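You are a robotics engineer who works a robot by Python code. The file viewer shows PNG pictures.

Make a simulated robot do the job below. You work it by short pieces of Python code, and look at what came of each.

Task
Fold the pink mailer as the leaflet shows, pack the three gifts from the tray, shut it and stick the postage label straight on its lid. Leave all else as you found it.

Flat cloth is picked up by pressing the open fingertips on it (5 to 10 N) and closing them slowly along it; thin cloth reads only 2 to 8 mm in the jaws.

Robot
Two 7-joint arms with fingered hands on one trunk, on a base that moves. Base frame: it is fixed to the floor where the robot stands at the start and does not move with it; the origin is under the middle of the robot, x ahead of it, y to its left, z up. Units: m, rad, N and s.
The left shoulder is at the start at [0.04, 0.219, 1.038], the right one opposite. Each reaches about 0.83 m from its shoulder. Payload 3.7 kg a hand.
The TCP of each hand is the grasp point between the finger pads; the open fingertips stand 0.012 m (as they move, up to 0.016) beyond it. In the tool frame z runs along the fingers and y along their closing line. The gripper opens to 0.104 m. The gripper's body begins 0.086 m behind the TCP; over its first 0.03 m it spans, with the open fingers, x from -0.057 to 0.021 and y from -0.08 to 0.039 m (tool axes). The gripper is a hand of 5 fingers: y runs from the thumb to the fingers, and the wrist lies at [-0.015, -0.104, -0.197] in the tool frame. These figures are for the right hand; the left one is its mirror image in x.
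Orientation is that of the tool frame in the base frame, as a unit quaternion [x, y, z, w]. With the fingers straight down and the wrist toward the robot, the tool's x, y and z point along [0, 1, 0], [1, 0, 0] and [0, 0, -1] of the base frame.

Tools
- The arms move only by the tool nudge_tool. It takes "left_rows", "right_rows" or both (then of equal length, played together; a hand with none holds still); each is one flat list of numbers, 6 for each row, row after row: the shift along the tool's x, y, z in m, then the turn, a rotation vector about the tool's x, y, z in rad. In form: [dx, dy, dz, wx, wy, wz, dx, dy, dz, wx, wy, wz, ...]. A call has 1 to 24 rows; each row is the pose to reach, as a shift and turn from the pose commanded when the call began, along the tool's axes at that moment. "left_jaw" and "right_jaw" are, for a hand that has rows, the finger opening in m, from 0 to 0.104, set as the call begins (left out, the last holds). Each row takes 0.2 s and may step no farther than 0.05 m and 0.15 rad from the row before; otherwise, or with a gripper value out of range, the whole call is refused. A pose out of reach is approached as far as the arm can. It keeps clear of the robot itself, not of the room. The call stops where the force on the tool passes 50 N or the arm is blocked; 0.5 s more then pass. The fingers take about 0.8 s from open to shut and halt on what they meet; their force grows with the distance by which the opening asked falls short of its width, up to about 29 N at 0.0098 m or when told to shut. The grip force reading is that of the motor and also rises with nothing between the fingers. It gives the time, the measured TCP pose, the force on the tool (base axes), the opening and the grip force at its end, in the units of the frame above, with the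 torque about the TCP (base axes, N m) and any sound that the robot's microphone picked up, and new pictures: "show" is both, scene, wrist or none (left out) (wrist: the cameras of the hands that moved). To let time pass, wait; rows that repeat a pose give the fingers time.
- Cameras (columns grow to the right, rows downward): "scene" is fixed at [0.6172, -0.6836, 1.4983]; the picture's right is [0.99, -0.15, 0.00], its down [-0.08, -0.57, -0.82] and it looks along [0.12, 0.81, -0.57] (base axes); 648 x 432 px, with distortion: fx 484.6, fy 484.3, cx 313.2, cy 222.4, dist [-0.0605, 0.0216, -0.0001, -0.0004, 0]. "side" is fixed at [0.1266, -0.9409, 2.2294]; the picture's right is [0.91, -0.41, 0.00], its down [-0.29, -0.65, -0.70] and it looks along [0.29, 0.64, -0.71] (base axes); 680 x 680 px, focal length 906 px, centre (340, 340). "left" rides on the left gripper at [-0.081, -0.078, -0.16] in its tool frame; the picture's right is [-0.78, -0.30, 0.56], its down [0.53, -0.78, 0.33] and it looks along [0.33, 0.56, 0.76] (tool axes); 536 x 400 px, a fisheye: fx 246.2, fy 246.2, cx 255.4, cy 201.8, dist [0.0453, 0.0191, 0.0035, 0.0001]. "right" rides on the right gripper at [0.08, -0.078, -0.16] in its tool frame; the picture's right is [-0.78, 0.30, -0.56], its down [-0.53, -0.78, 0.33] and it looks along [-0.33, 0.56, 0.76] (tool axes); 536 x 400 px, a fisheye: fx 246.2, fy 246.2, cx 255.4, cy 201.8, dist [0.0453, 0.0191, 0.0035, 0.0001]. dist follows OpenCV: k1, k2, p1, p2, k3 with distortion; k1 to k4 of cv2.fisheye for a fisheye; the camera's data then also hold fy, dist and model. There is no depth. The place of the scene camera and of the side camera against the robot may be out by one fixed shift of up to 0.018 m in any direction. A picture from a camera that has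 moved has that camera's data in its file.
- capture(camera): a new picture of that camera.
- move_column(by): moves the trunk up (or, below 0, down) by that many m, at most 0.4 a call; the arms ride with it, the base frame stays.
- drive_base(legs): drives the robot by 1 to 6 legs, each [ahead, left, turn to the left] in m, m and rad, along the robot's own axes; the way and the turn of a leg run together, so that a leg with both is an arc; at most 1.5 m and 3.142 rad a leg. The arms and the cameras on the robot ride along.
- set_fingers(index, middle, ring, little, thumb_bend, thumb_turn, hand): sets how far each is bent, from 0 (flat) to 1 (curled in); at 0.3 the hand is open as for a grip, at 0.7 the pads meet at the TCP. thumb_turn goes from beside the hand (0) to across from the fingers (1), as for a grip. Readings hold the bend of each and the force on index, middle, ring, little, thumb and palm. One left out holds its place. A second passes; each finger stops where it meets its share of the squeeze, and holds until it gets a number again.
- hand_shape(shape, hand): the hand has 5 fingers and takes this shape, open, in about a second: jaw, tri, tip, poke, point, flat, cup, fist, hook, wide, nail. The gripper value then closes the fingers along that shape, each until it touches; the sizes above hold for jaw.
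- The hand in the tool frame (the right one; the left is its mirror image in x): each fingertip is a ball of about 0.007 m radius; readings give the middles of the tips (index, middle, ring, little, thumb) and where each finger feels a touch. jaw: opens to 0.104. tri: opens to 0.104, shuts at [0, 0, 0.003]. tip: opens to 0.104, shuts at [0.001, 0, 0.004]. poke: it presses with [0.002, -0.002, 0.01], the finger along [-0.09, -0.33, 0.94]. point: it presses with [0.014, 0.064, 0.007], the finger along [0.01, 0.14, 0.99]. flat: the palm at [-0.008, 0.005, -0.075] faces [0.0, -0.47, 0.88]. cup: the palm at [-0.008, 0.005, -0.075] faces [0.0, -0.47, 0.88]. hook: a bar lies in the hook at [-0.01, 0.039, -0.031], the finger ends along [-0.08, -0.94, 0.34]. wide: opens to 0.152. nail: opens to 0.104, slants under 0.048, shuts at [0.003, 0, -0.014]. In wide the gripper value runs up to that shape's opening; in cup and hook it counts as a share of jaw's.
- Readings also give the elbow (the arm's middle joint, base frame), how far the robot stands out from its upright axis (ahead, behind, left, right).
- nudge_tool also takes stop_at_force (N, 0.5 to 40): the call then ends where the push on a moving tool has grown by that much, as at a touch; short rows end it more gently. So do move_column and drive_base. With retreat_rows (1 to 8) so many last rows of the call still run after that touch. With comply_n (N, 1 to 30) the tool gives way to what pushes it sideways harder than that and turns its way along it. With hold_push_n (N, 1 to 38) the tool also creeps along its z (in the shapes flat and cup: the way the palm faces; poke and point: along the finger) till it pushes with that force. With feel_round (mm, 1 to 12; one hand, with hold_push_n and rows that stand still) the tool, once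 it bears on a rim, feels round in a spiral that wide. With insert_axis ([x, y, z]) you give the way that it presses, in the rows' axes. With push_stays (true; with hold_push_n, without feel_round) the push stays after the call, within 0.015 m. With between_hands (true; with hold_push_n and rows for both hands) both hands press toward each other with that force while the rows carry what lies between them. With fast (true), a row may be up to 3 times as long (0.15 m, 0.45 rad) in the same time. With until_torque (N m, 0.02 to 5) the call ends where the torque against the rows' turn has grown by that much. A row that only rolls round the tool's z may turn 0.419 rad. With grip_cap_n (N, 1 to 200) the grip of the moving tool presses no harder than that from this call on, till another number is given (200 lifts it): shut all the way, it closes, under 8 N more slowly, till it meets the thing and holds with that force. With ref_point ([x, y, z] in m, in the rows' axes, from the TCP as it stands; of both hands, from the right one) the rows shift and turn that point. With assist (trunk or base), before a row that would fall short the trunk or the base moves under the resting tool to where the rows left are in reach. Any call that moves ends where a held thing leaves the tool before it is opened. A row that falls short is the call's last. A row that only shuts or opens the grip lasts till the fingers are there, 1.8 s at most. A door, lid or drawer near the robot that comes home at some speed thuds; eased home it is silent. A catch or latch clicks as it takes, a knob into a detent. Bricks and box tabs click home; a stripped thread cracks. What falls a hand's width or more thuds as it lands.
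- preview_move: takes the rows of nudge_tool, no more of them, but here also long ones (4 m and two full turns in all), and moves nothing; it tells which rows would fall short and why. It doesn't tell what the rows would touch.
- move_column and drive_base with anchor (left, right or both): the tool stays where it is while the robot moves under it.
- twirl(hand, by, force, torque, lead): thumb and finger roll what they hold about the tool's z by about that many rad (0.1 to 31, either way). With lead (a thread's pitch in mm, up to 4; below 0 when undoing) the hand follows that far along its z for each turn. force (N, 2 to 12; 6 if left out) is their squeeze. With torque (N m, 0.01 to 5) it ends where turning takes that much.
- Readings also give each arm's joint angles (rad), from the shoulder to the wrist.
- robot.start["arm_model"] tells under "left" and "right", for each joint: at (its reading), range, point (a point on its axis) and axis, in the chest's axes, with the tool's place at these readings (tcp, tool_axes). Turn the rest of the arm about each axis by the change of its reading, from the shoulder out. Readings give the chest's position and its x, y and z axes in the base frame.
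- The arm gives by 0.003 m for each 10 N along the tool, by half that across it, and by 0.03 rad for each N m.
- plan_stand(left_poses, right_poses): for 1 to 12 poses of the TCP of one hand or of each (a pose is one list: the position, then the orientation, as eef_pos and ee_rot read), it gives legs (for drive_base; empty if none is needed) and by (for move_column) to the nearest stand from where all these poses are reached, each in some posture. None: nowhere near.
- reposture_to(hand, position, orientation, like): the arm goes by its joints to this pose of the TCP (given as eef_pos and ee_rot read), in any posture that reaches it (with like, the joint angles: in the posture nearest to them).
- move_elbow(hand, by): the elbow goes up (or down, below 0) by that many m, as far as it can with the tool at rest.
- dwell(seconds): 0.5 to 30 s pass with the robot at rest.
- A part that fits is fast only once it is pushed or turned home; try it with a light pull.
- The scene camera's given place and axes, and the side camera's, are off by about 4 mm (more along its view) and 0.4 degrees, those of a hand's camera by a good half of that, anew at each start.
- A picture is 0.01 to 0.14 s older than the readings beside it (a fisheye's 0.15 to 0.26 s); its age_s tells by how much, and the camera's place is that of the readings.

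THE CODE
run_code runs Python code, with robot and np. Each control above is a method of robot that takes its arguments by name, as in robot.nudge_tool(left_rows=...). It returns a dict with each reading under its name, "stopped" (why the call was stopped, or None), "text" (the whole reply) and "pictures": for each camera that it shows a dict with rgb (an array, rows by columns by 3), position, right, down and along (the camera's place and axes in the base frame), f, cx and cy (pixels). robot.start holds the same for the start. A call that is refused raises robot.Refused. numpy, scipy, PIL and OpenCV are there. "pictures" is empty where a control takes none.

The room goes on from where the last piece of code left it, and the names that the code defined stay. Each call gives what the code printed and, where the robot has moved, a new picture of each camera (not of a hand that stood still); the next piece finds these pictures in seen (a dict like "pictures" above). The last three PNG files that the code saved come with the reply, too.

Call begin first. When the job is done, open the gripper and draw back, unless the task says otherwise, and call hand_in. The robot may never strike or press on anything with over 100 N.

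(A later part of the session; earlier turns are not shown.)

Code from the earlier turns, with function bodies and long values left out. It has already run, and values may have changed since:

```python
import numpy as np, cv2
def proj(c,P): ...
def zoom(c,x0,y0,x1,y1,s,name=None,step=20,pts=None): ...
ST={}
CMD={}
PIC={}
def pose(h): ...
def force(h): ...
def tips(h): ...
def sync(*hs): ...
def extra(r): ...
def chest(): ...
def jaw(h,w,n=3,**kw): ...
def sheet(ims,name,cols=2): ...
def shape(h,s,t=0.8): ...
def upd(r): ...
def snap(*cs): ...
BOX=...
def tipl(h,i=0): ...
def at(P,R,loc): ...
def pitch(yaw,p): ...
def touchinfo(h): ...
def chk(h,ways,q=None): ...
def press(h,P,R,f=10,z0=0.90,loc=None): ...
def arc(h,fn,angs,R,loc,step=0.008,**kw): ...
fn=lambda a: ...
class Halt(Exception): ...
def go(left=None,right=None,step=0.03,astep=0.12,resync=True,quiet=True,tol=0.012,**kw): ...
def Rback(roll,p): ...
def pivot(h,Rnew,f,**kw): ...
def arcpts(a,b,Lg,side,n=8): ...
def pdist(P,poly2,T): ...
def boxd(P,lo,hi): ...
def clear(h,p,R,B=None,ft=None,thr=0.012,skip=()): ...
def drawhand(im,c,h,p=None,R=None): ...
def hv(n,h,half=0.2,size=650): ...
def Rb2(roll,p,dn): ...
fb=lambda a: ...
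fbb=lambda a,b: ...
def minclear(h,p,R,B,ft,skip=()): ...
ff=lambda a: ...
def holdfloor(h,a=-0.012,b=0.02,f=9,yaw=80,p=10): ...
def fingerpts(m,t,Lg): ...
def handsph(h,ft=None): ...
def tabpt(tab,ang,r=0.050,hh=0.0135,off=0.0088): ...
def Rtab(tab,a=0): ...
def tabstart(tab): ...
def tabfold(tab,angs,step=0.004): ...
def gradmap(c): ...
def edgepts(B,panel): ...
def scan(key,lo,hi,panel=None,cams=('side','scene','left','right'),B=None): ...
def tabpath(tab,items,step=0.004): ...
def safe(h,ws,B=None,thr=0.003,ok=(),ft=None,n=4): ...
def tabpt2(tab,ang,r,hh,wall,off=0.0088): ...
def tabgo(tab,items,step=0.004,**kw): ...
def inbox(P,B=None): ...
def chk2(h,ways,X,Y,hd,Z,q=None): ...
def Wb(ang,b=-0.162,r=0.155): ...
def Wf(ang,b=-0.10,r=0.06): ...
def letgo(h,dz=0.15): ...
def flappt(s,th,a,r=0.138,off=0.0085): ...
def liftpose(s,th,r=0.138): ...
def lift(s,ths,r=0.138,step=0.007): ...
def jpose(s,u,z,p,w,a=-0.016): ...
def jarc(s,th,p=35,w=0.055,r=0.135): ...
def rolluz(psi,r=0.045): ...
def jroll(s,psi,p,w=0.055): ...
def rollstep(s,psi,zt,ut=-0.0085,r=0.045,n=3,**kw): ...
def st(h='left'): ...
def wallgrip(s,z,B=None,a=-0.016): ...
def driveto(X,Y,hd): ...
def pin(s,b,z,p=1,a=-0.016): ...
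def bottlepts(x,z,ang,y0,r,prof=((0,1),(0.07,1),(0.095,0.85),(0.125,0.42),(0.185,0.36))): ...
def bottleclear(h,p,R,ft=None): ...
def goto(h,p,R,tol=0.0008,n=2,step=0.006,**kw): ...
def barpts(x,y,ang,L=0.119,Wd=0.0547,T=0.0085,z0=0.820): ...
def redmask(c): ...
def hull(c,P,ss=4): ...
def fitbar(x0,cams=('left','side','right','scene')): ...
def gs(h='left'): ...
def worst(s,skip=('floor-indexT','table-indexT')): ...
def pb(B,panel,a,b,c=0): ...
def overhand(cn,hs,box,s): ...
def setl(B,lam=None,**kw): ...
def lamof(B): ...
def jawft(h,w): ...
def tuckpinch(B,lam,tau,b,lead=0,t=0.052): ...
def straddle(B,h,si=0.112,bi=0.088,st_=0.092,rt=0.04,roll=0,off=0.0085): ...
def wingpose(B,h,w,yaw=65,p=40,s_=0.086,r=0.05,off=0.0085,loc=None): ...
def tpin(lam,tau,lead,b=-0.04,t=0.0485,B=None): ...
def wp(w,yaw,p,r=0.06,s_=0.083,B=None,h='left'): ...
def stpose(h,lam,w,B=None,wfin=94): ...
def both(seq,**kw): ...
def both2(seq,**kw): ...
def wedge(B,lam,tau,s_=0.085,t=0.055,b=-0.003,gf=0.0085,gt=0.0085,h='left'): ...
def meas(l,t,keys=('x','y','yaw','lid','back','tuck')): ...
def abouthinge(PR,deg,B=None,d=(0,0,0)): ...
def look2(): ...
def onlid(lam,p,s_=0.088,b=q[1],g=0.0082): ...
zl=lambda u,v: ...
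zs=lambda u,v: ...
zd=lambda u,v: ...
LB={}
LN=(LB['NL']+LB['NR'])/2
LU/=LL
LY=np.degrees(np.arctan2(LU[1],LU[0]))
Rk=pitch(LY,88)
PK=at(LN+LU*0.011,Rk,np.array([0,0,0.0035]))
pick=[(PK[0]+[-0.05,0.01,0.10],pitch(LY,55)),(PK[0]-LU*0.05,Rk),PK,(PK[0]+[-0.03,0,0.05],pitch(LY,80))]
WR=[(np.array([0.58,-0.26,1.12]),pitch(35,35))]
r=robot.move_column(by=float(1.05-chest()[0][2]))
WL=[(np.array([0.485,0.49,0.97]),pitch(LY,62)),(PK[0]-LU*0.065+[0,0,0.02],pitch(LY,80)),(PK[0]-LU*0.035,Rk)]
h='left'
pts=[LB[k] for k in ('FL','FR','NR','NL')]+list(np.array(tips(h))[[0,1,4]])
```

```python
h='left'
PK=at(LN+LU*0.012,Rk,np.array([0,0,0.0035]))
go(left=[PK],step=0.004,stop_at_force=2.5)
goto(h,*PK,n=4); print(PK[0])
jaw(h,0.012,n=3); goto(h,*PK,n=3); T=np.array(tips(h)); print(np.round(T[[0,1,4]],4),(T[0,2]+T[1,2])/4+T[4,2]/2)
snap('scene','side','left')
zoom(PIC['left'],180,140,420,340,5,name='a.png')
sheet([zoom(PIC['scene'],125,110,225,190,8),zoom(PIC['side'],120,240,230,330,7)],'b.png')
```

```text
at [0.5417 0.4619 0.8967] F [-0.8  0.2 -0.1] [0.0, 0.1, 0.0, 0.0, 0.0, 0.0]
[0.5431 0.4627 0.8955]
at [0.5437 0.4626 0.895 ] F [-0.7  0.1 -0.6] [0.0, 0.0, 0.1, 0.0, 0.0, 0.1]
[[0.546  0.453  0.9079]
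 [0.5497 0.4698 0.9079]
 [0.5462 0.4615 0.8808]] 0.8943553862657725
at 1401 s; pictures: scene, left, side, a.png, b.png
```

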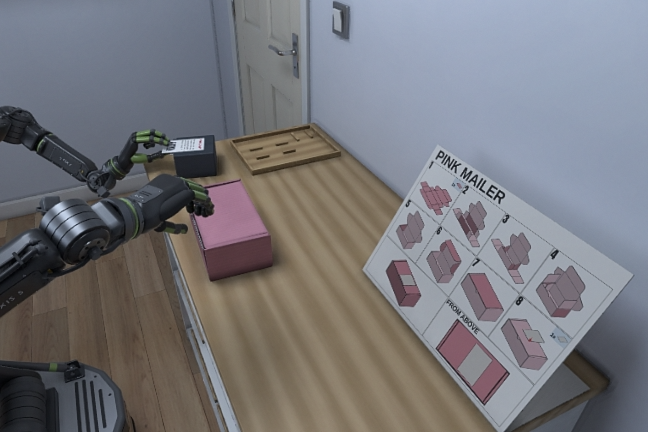

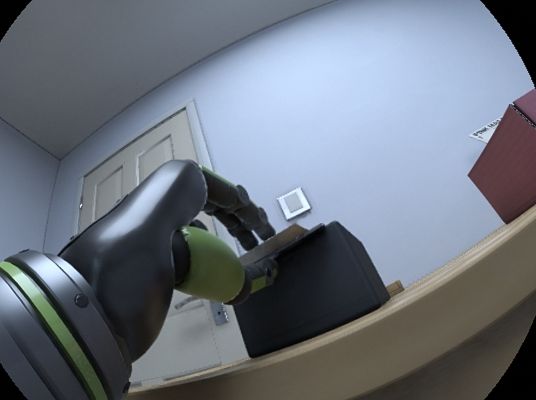

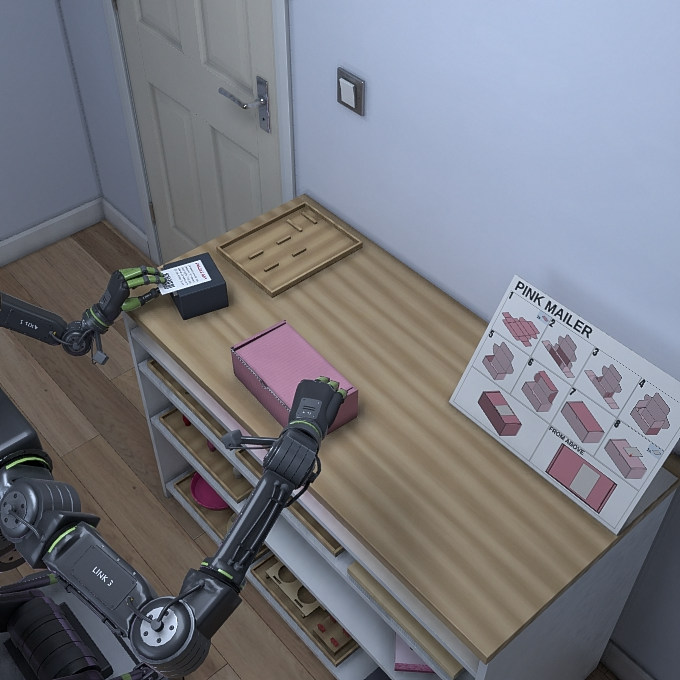

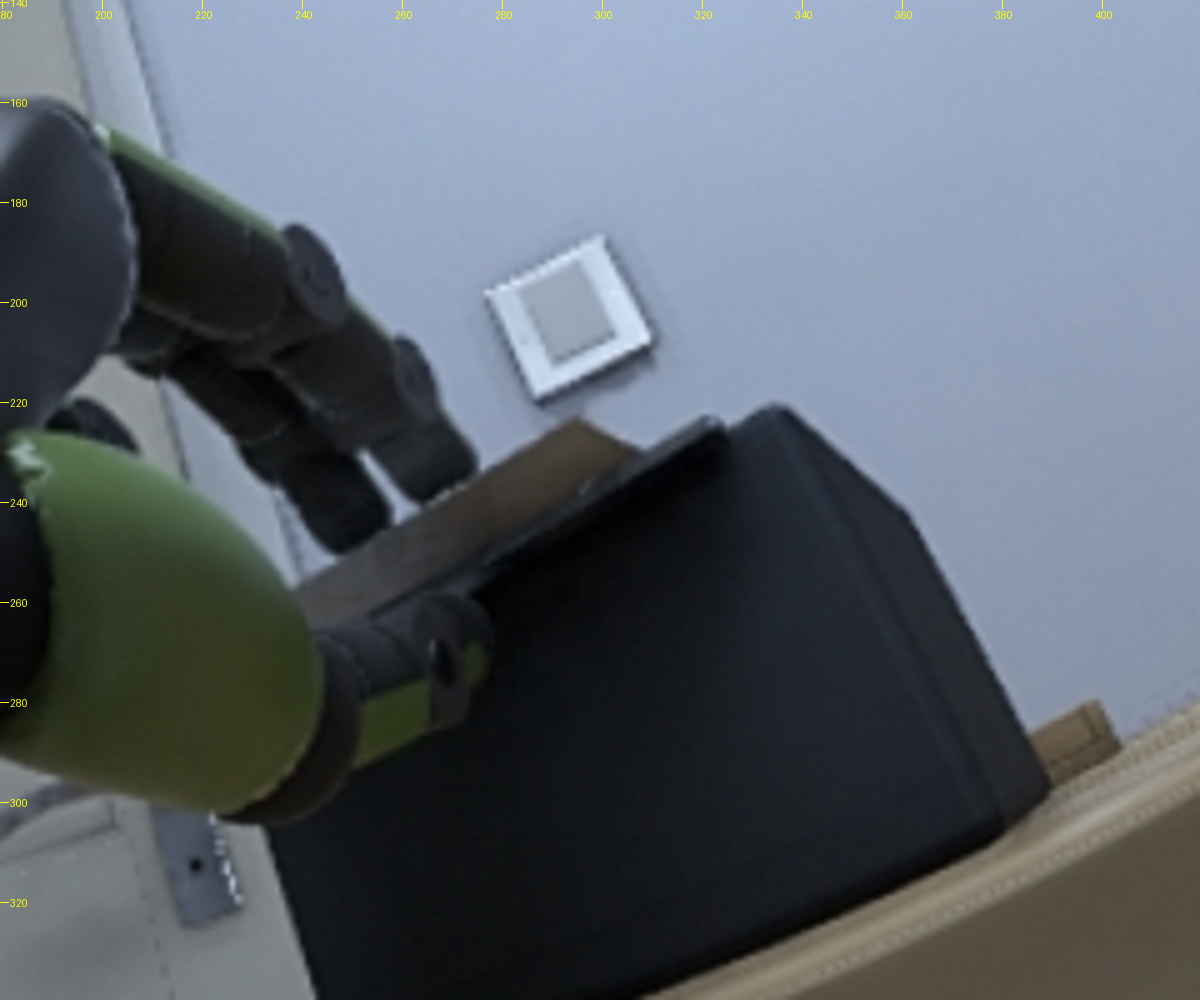

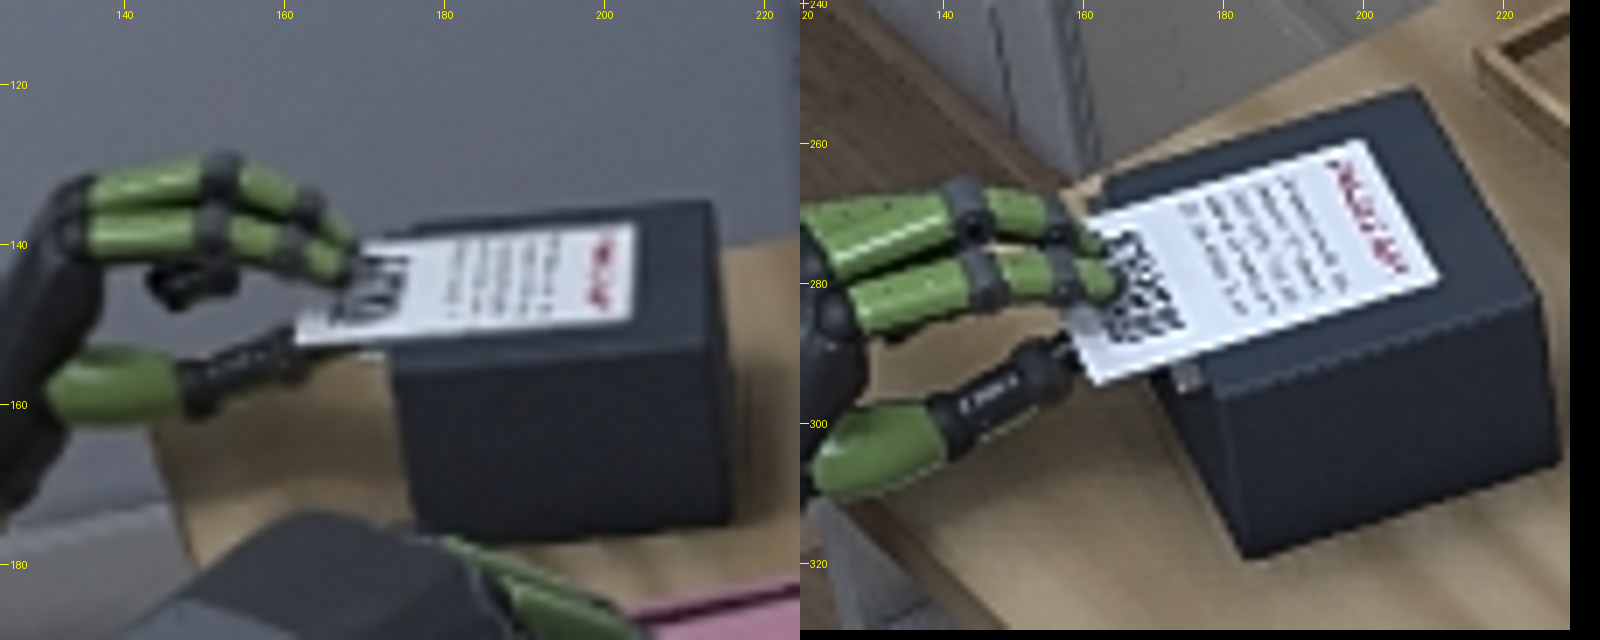

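```python
snap()
C4=np.array([LB[k] for k in ('FL','FR','NR','NL')])
ims=[]
for c in ('scene','side'):
    u=proj(PIC[c],C4.mean(0))[0]
    ims.append(zoom(PIC[c],u[0]-70,u[1]-55,u[0]+70,u[1]+55,5.5,pts=C4))
ims.append(zoom(PIC['left'],0,0,536,400,1.45,step=40,pts=C4))
ims.append(zoom(PIC['right'],0,0,536,400,1.45,step=40,pts=C4))
sheet(ims,'a.png')
print(tips('left')); print(pose('left')[0], force('left'), ST['left_opening'])
```

```text
[[0.546  0.453  0.9079]
 [0.5497 0.4698 0.9079]
 [0.4954 0.5007 0.8899]
 [0.4927 0.5132 0.8899]
 [0.5462 0.4615 0.8808]]
[0.5437 0.4626 0.895 ] [-0.6996  0.1029 -0.6   ] 0.0101
at 1401 s; pictures: a.png
```

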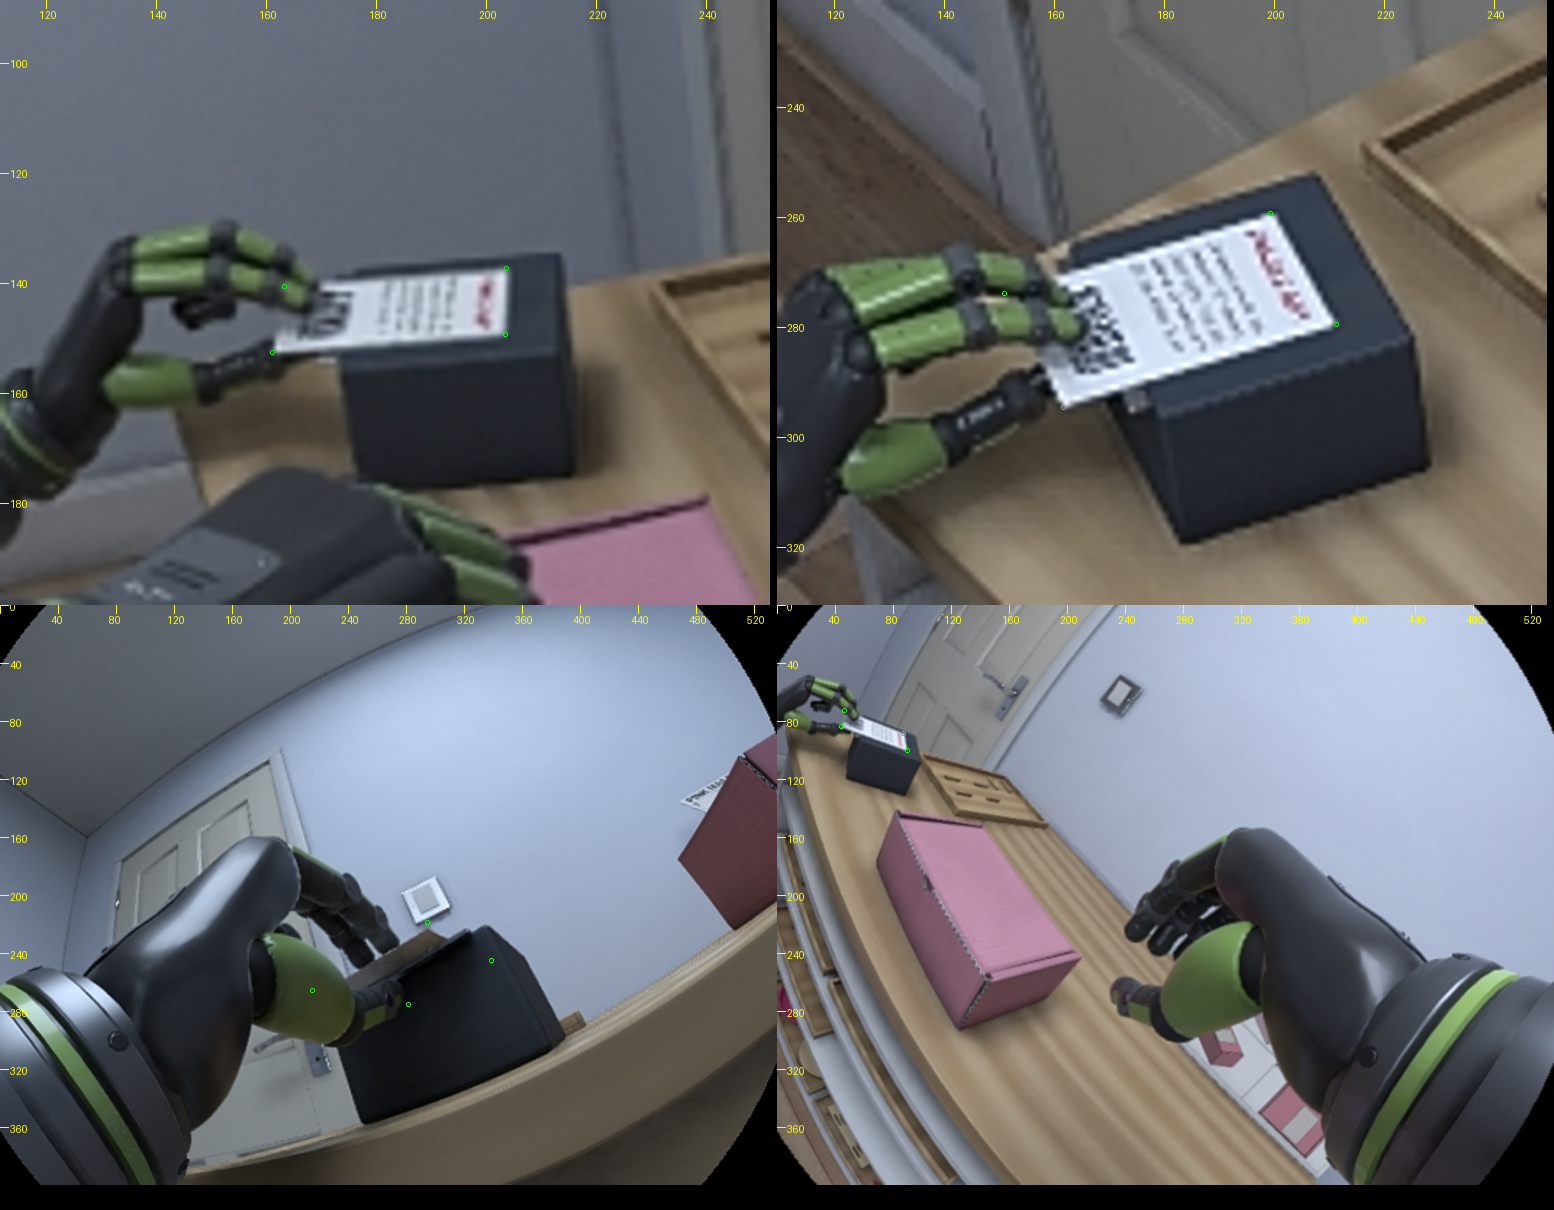

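```python
def lk(name='a.png',cen=None,pts=None,cams=('scene','side','left','right'),w=70):
    snap(*cams); ims=[]
    cen=pose('left')[0]+pose('left')[1].apply([0,0,0.04]) if cen is None else cen
    for c in cams:
        u=proj(PIC[c],cen)[0]
        ww=w if c in('scene','side') else (130 if c=='left' else w*1.3)
        ims.append(zoom(PIC[c],u[0]-ww,u[1]-ww*0.78,u[0]+ww,u[1]+ww*0.78,385/ww,pts=pts))
    sheet(ims,name)
REF0={c:PIC[c] for c in PIC}
sync('left')
r=jaw('left',0.0,n=5,grip_cap_n=12)
print(extra(r)); print(tips('left')); print(pose('left')[0],force('left'),ST['left_opening'],ST['left_grasp_force'],ST['left_finger forces'])
lk(pts=C4)
```

```text
left joints allow a turn about the tool's z of: [2.094, -3.84] | stops so far: 2, the hardest at 54 N
[[0.5467 0.4518 0.8998]
 [0.55   0.4695 0.9006]
 [0.4902 0.5016 0.8909]
 [0.4877 0.5131 0.8913]
 [0.5464 0.4611 0.89  ]]
[0.5447 0.4615 0.8958] [ 0.5576 -0.5823  2.3   ] 0.0002 12.4 [7.1, 4.5, 0.0, 0.1, 10.0, 0.1]
at 1403 s; pictures: scene, left, side, a.png
```

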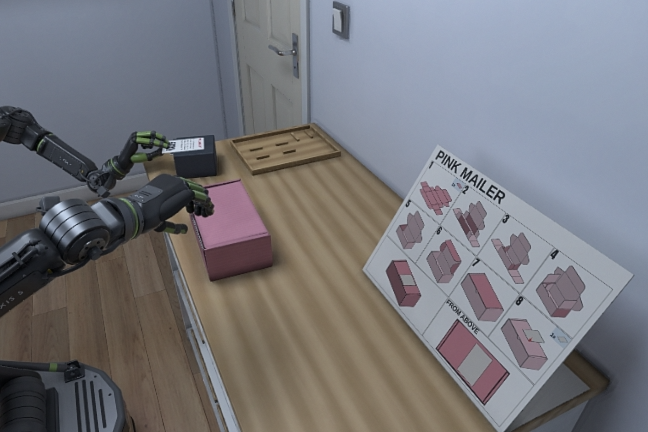

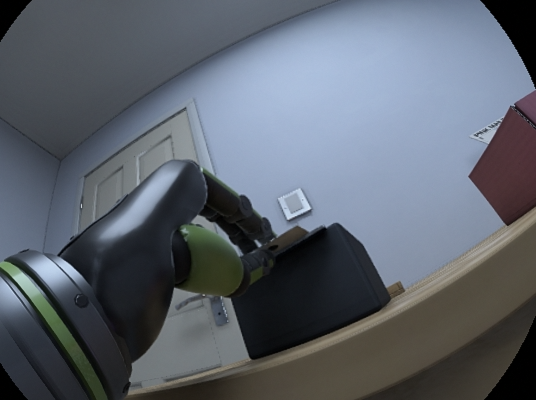

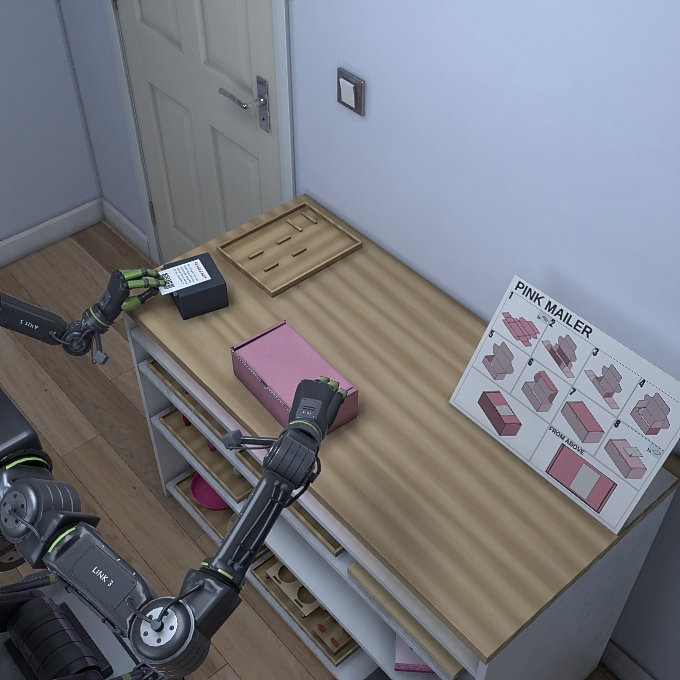

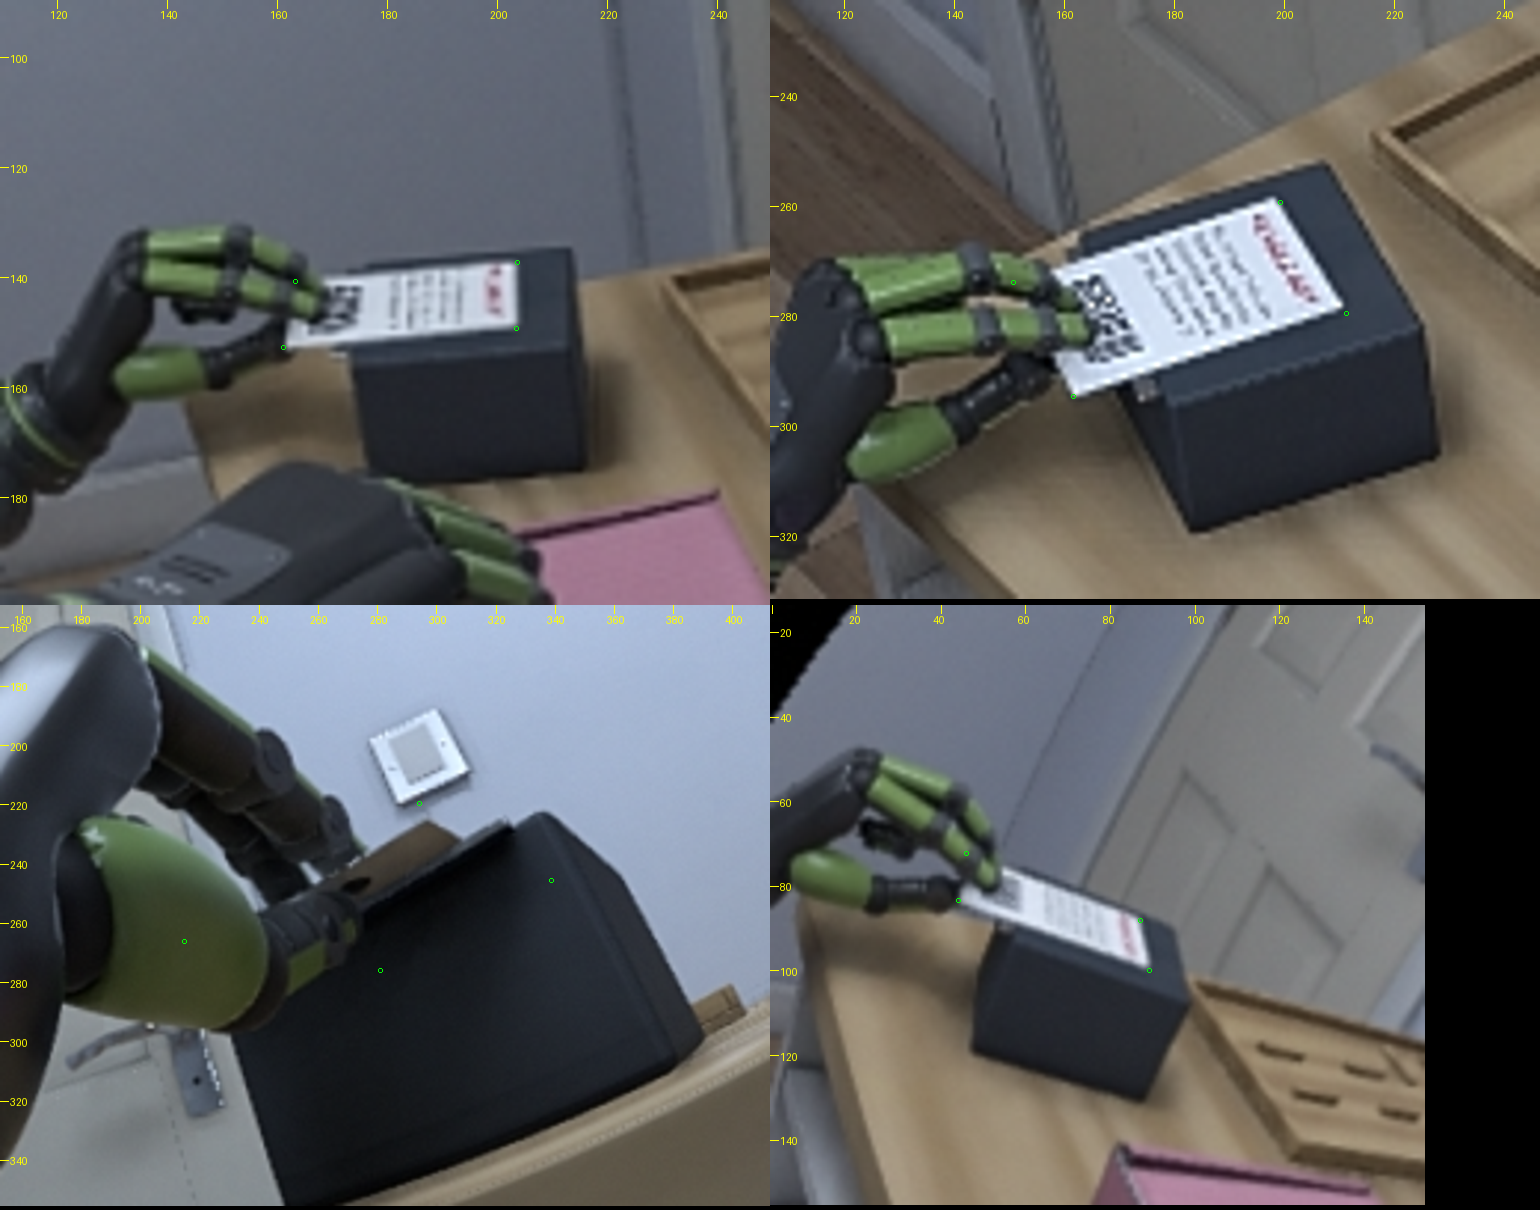

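```python
p,R=CMD['left']
try:
    r=go(left=[(p+np.array([0,0,0.008])-LU*0.002,R)],step=0.002,stop_at_force=6,resync=False)
    print(r['stopped'])
except Halt as e: print('HALT',e)
print(tips('left')); print(pose('left')[0],force('left'),ST['left_opening'],ST['left_grasp_force'],ST['left_finger forces'])
lk(pts=C4)
```

```text
None
[[0.5435 0.4537 0.9049]
 [0.5469 0.4708 0.9062]
 [0.4845 0.5029 0.8988]
 [0.4834 0.5159 0.8994]
 [0.5434 0.4624 0.8956]]
[0.5416 0.4627 0.9014] [0.3124 1.0547 0.1   ] 0.0002 12.2 [5.7, 4.5, 0.1, 0.0, 10.4, 0.0]
at 1404 s; pictures: scene, left, side, a.png
```

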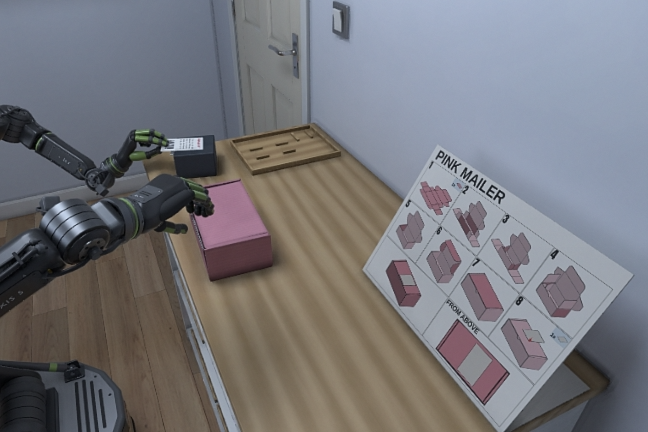

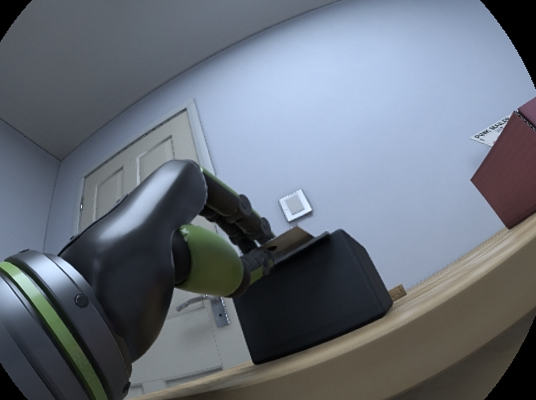

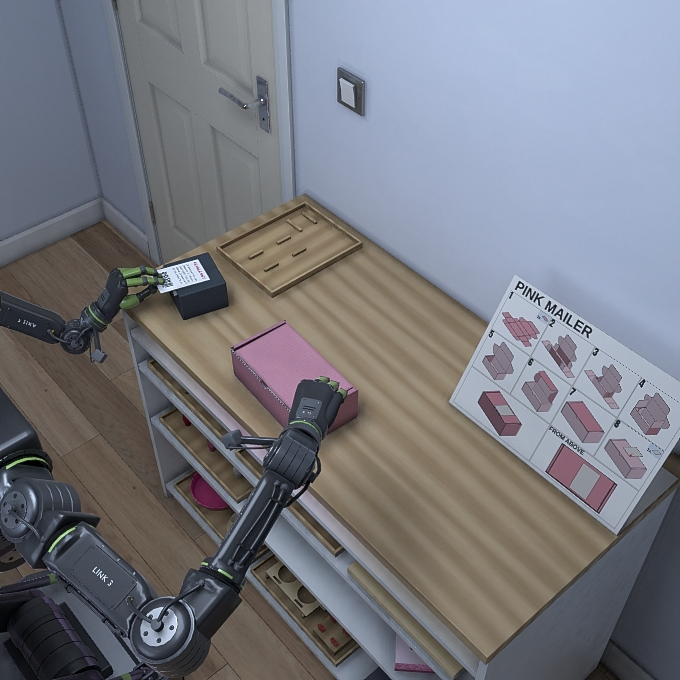

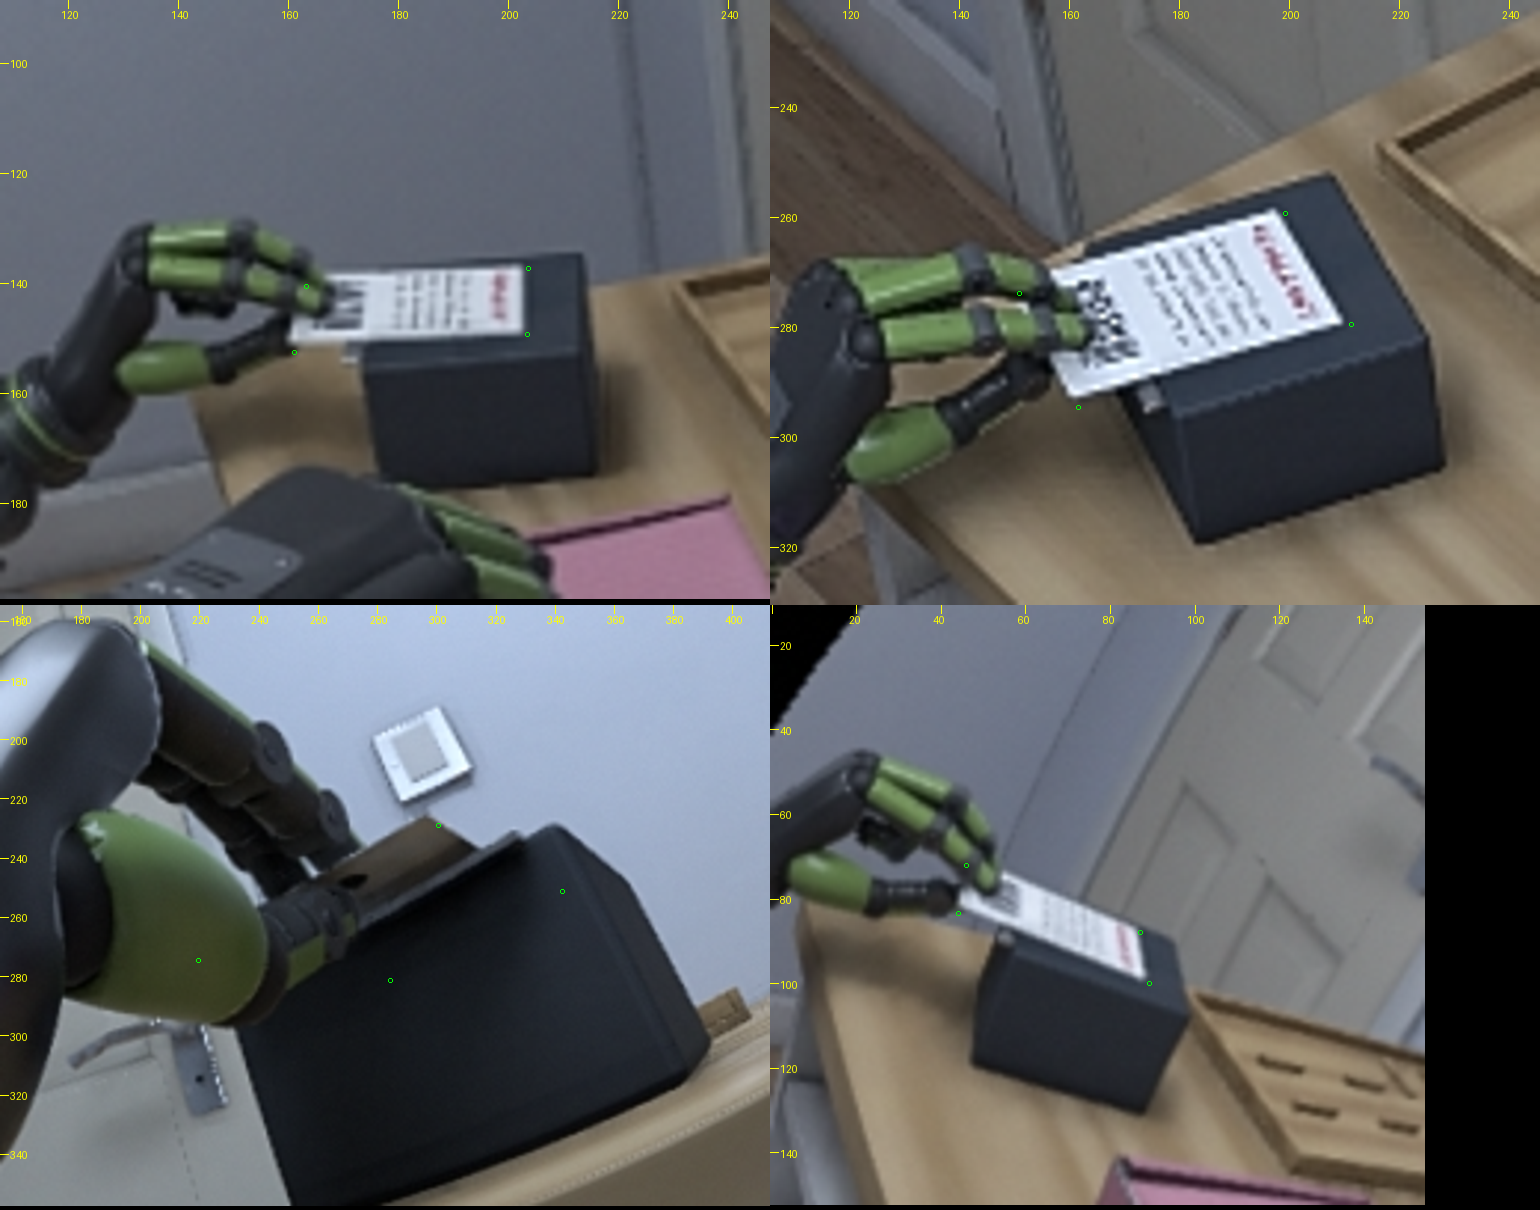

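```python
p,R=CMD['left']
try:
    r=go(left=[(p+np.array([0,0,0.025]),R)],step=0.003,stop_at_force=6,resync=False)
    print(r['stopped'])
except Halt as e: print('HALT',e)
print(tips('left')); print(pose('left')[0],force('left'),ST['left_opening'],ST['left_grasp_force'],ST['left_finger forces'])
lk(pts=C4)
```

```text
None
[[0.5426 0.4551 0.9314]
 [0.546  0.4722 0.9328]
 [0.4848 0.5048 0.9271]
 [0.4807 0.5183 0.9264]
 [0.5424 0.4638 0.9222]]
[0.5407 0.4641 0.928 ] [ 0.8168 -0.7634 -0.5   ] 0.0002 12.0 [5.5, 5.2, 0.0, 0.0, 10.4, 0.0]
at 1407 s; pictures: scene, left, side, a.png
```

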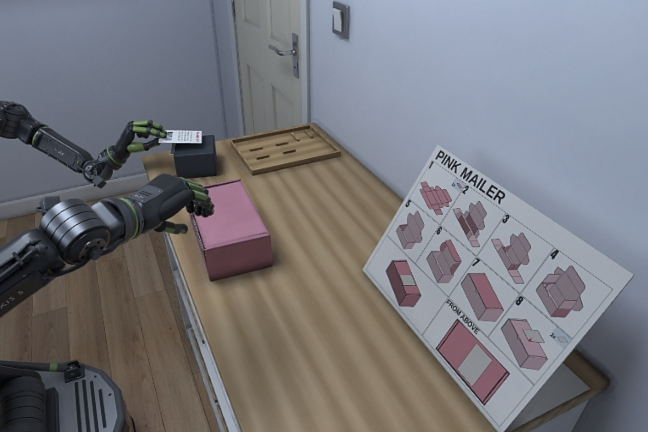

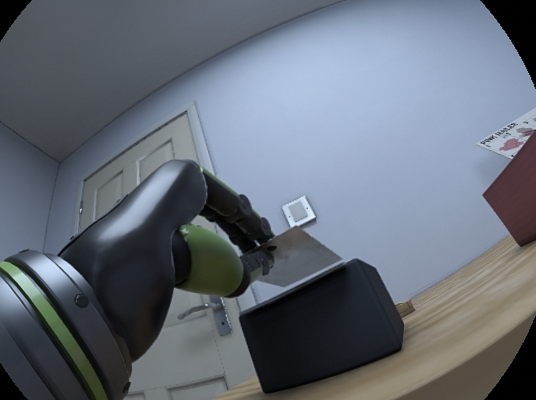

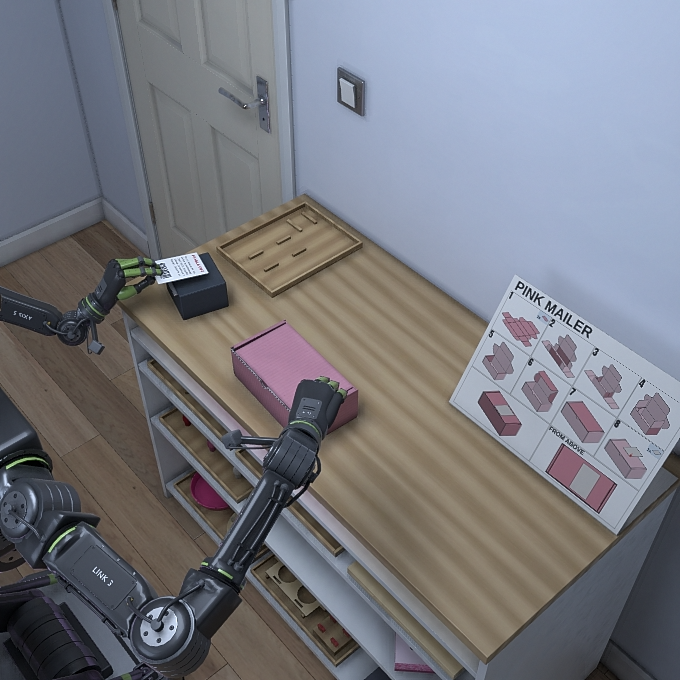

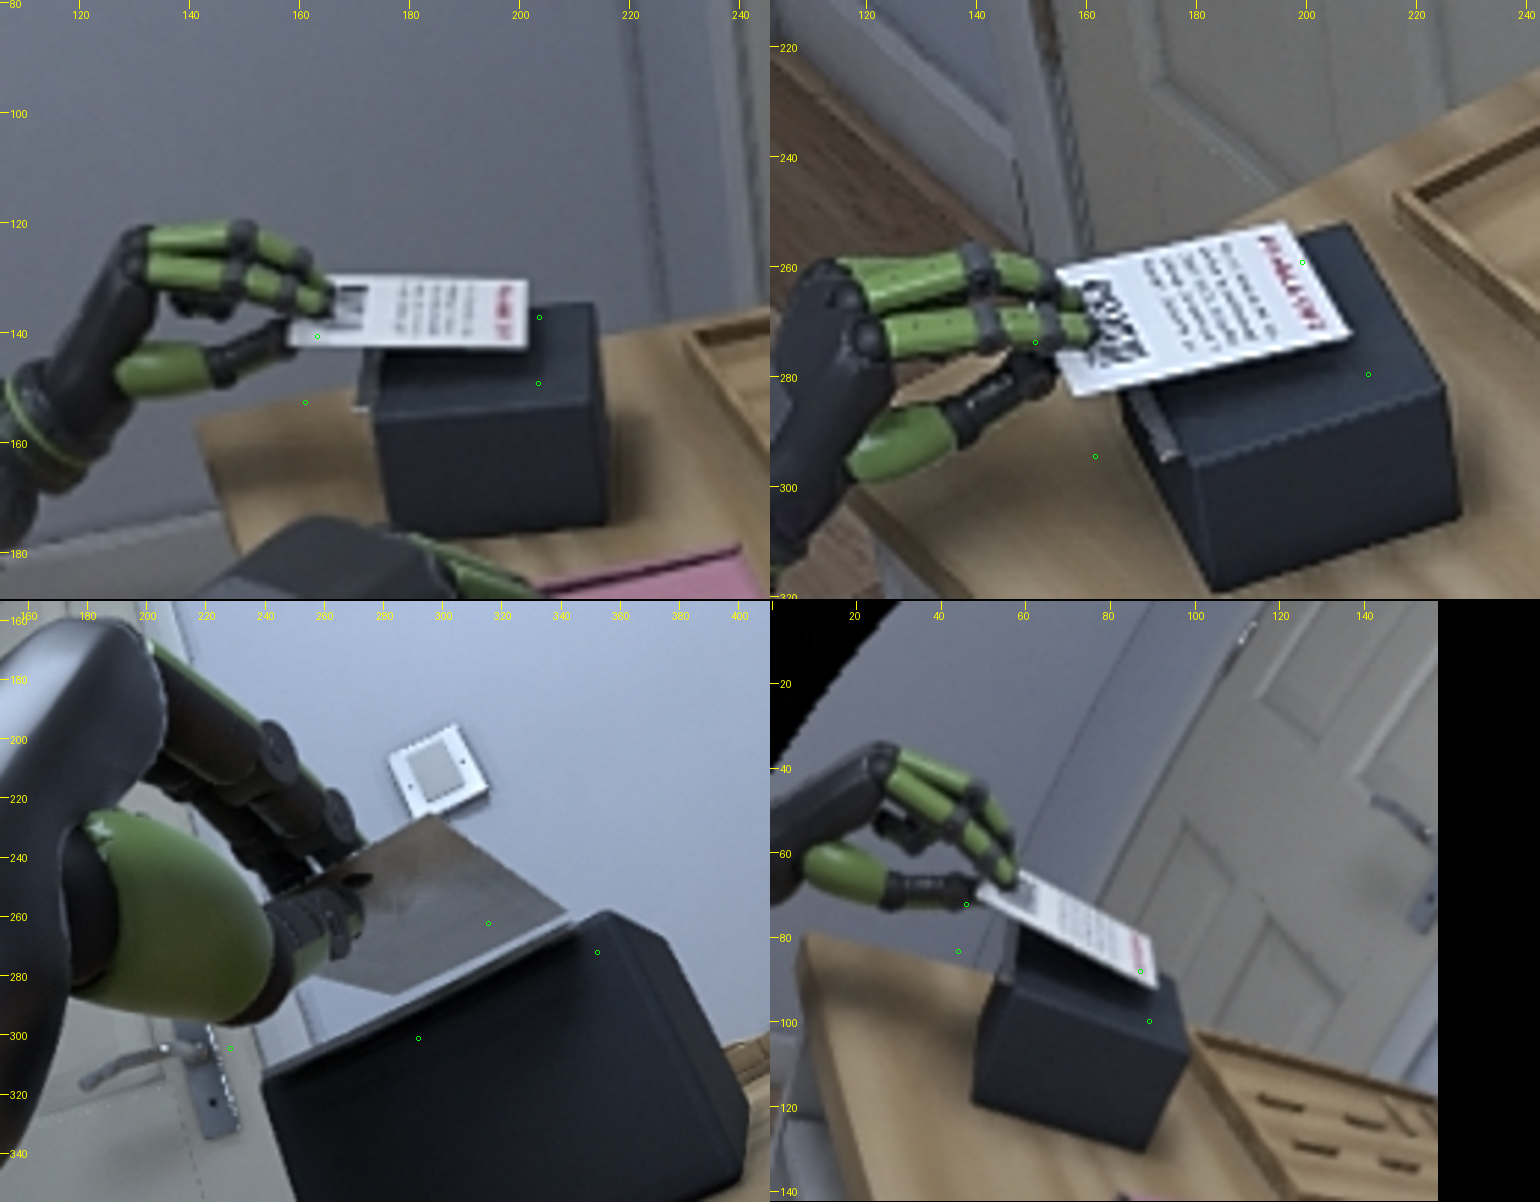

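```python
from scipy.optimize import least_squares
from scipy.ndimage import map_coordinates, gaussian_filter
from scipy.spatial.transform import Rotation as Rot
LL,LW=0.115,0.0765
LC=np.array([[LL/2,LW/2,0],[LL/2,-LW/2,0],[-LL/2,-LW/2,0],[-LL/2,LW/2,0]])  # FL FR NR NL
def lcor(x): return x[:3]+Rot.from_euler('ZYX',x[3:6],degrees=True).apply(LC)
def lfit0(obs,x0):
    def res(x):
        C=lcor(x); return np.concatenate([proj(PIC[c],C[i])[0]-np.array(uv) for c,i,uv in obs])
    s=least_squares(res,x0,x_scale=[.001]*3+[1]*3); return s.x,s.fun.round(1)
def lfit(x,cams=('scene','side'),edges={0:(0.05,0.95),1:(0.05,0.95),3:(0.03,0.65)},rng=2.5,it=3,pics=None,free=(0,1,2,3,4,5),chan='min'):
    pics=pics or PIC; x=np.array(x,float)
    for k in range(it):
        obs=[]; C=lcor(x)
        for c in cams:
            g=gaussian_filter(pics[c]['rgb'].astype(float)[...,1],0.5); cen=proj(pics[c],x[:3])[0]
            for e,(t0,t1) in edges.items():
                for t in np.linspace(t0,t1,14):
                    P=C[e]*(1-t)+C[(e+1)%4]*t; u=proj(pics[c],P)[0]; u2=proj(pics[c],P+0.01*(C[(e+1)%4]-C[e]))[0]
                    d=(u2-u)/np.linalg.norm(u2-u); n=np.array([d[1],-d[0]]); n*=np.sign(n@(u-cen))
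                    s=np.arange(-rng,rng+.01,0.1); q=u+s[:,None]*n
                    f=lambda q: map_coordinates(g,[q[:,1],q[:,0]],order=3,prefilter=True) 
                    y0,x0=int(u[1])-12,int(u[0])-12
                    if x0<0 or y0<0: continue
                    sub=g[y0:y0+25,x0:x0+25]
                    f=lambda q: map_coordinates(sub,[q[:,1]-y0,q[:,0]-x0],order=3)
                    gr=f(q-0.5*n)-f(q+0.5*n); j=np.argmax(gr)
                    if gr[j]>12 and 0<j<len(s)-1: obs.append((c,e,t,q[j],n))
        def full(v):
            y=x.copy(); y[list(free)]=v; return y
        def res(v):
            C=lcor(full(v)); return np.array([(proj(pics[c],C[e]*(1-t)+C[(e+1)%4]*t)[0]-q)@n for c,e,t,q,n in obs])
        s=least_squares(res,x[list(free)],x_scale=np.array([.001]*3+[1]*3)[list(free)],loss='soft_l1',f_scale=0.3); x=full(s.x)
    return x,len(obs),float(np.sqrt(np.mean(s.fun**2)))
obs=[('scene',0,(201.5,130.5)),('scene',1,(201.5,142.9)),('scene',2,(157.8,142.4)),('side',0,(196.0,251.8)),('side',1,(208.7,272.2)),('side',2,(158.2,283.5))]
x,e=lfit0(obs,np.array([0.59,0.45,0.92,LY,5,0])); print(x,e)
x,n,e=lfit(x); print(x,n,e)
# reference on dispenser
xr,n,e=lfit(np.r_[C4.mean(0),LY,0,0],pics=REF0); print('on dispenser',xr,n,e)
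def inhand(x):
    p,R=pose('left'); return R.inv().apply(x[:3]-p), R.inv()*Rot.from_euler('ZYX',x[3:6],degrees=True)
def fromhand(H,P=None):
    p,R=P or pose('left'); return np.r_[p+R.apply(H[0]),(R*H[1]).as_euler('ZYX',degrees=True)]
H0=inhand(x); print(H0[0])
upd(robot.dwell(seconds=3)); snap('scene','side')
x2,n,e=lfit(x); print('3 s later',x2,n,e)
lk(pts=lcor(x2))
```

```text
[  0.5884   0.4545   0.9207 -13.7981   6.3263   1.8622] [-0.  -0.1 -0.  -0.3  0.4 -0.2  0.1  0.1 -0.4  0.3  0.1  0.2]
[  0.5881   0.4546   0.9209 -13.869    6.2359   2.7341] 80 0.2703732400932803
on dispenser [  0.5907   0.4506   0.895  -15.4232  -0.2654   0.512 ] 82 0.37811064306489134
[ 0.0026 -0.005   0.0485]
3 s later [  0.5877   0.454    0.9213 -13.893    6.2659   2.6874] 80 0.25583933950978044
at 1410 s; pictures: scene, side, a.png
```

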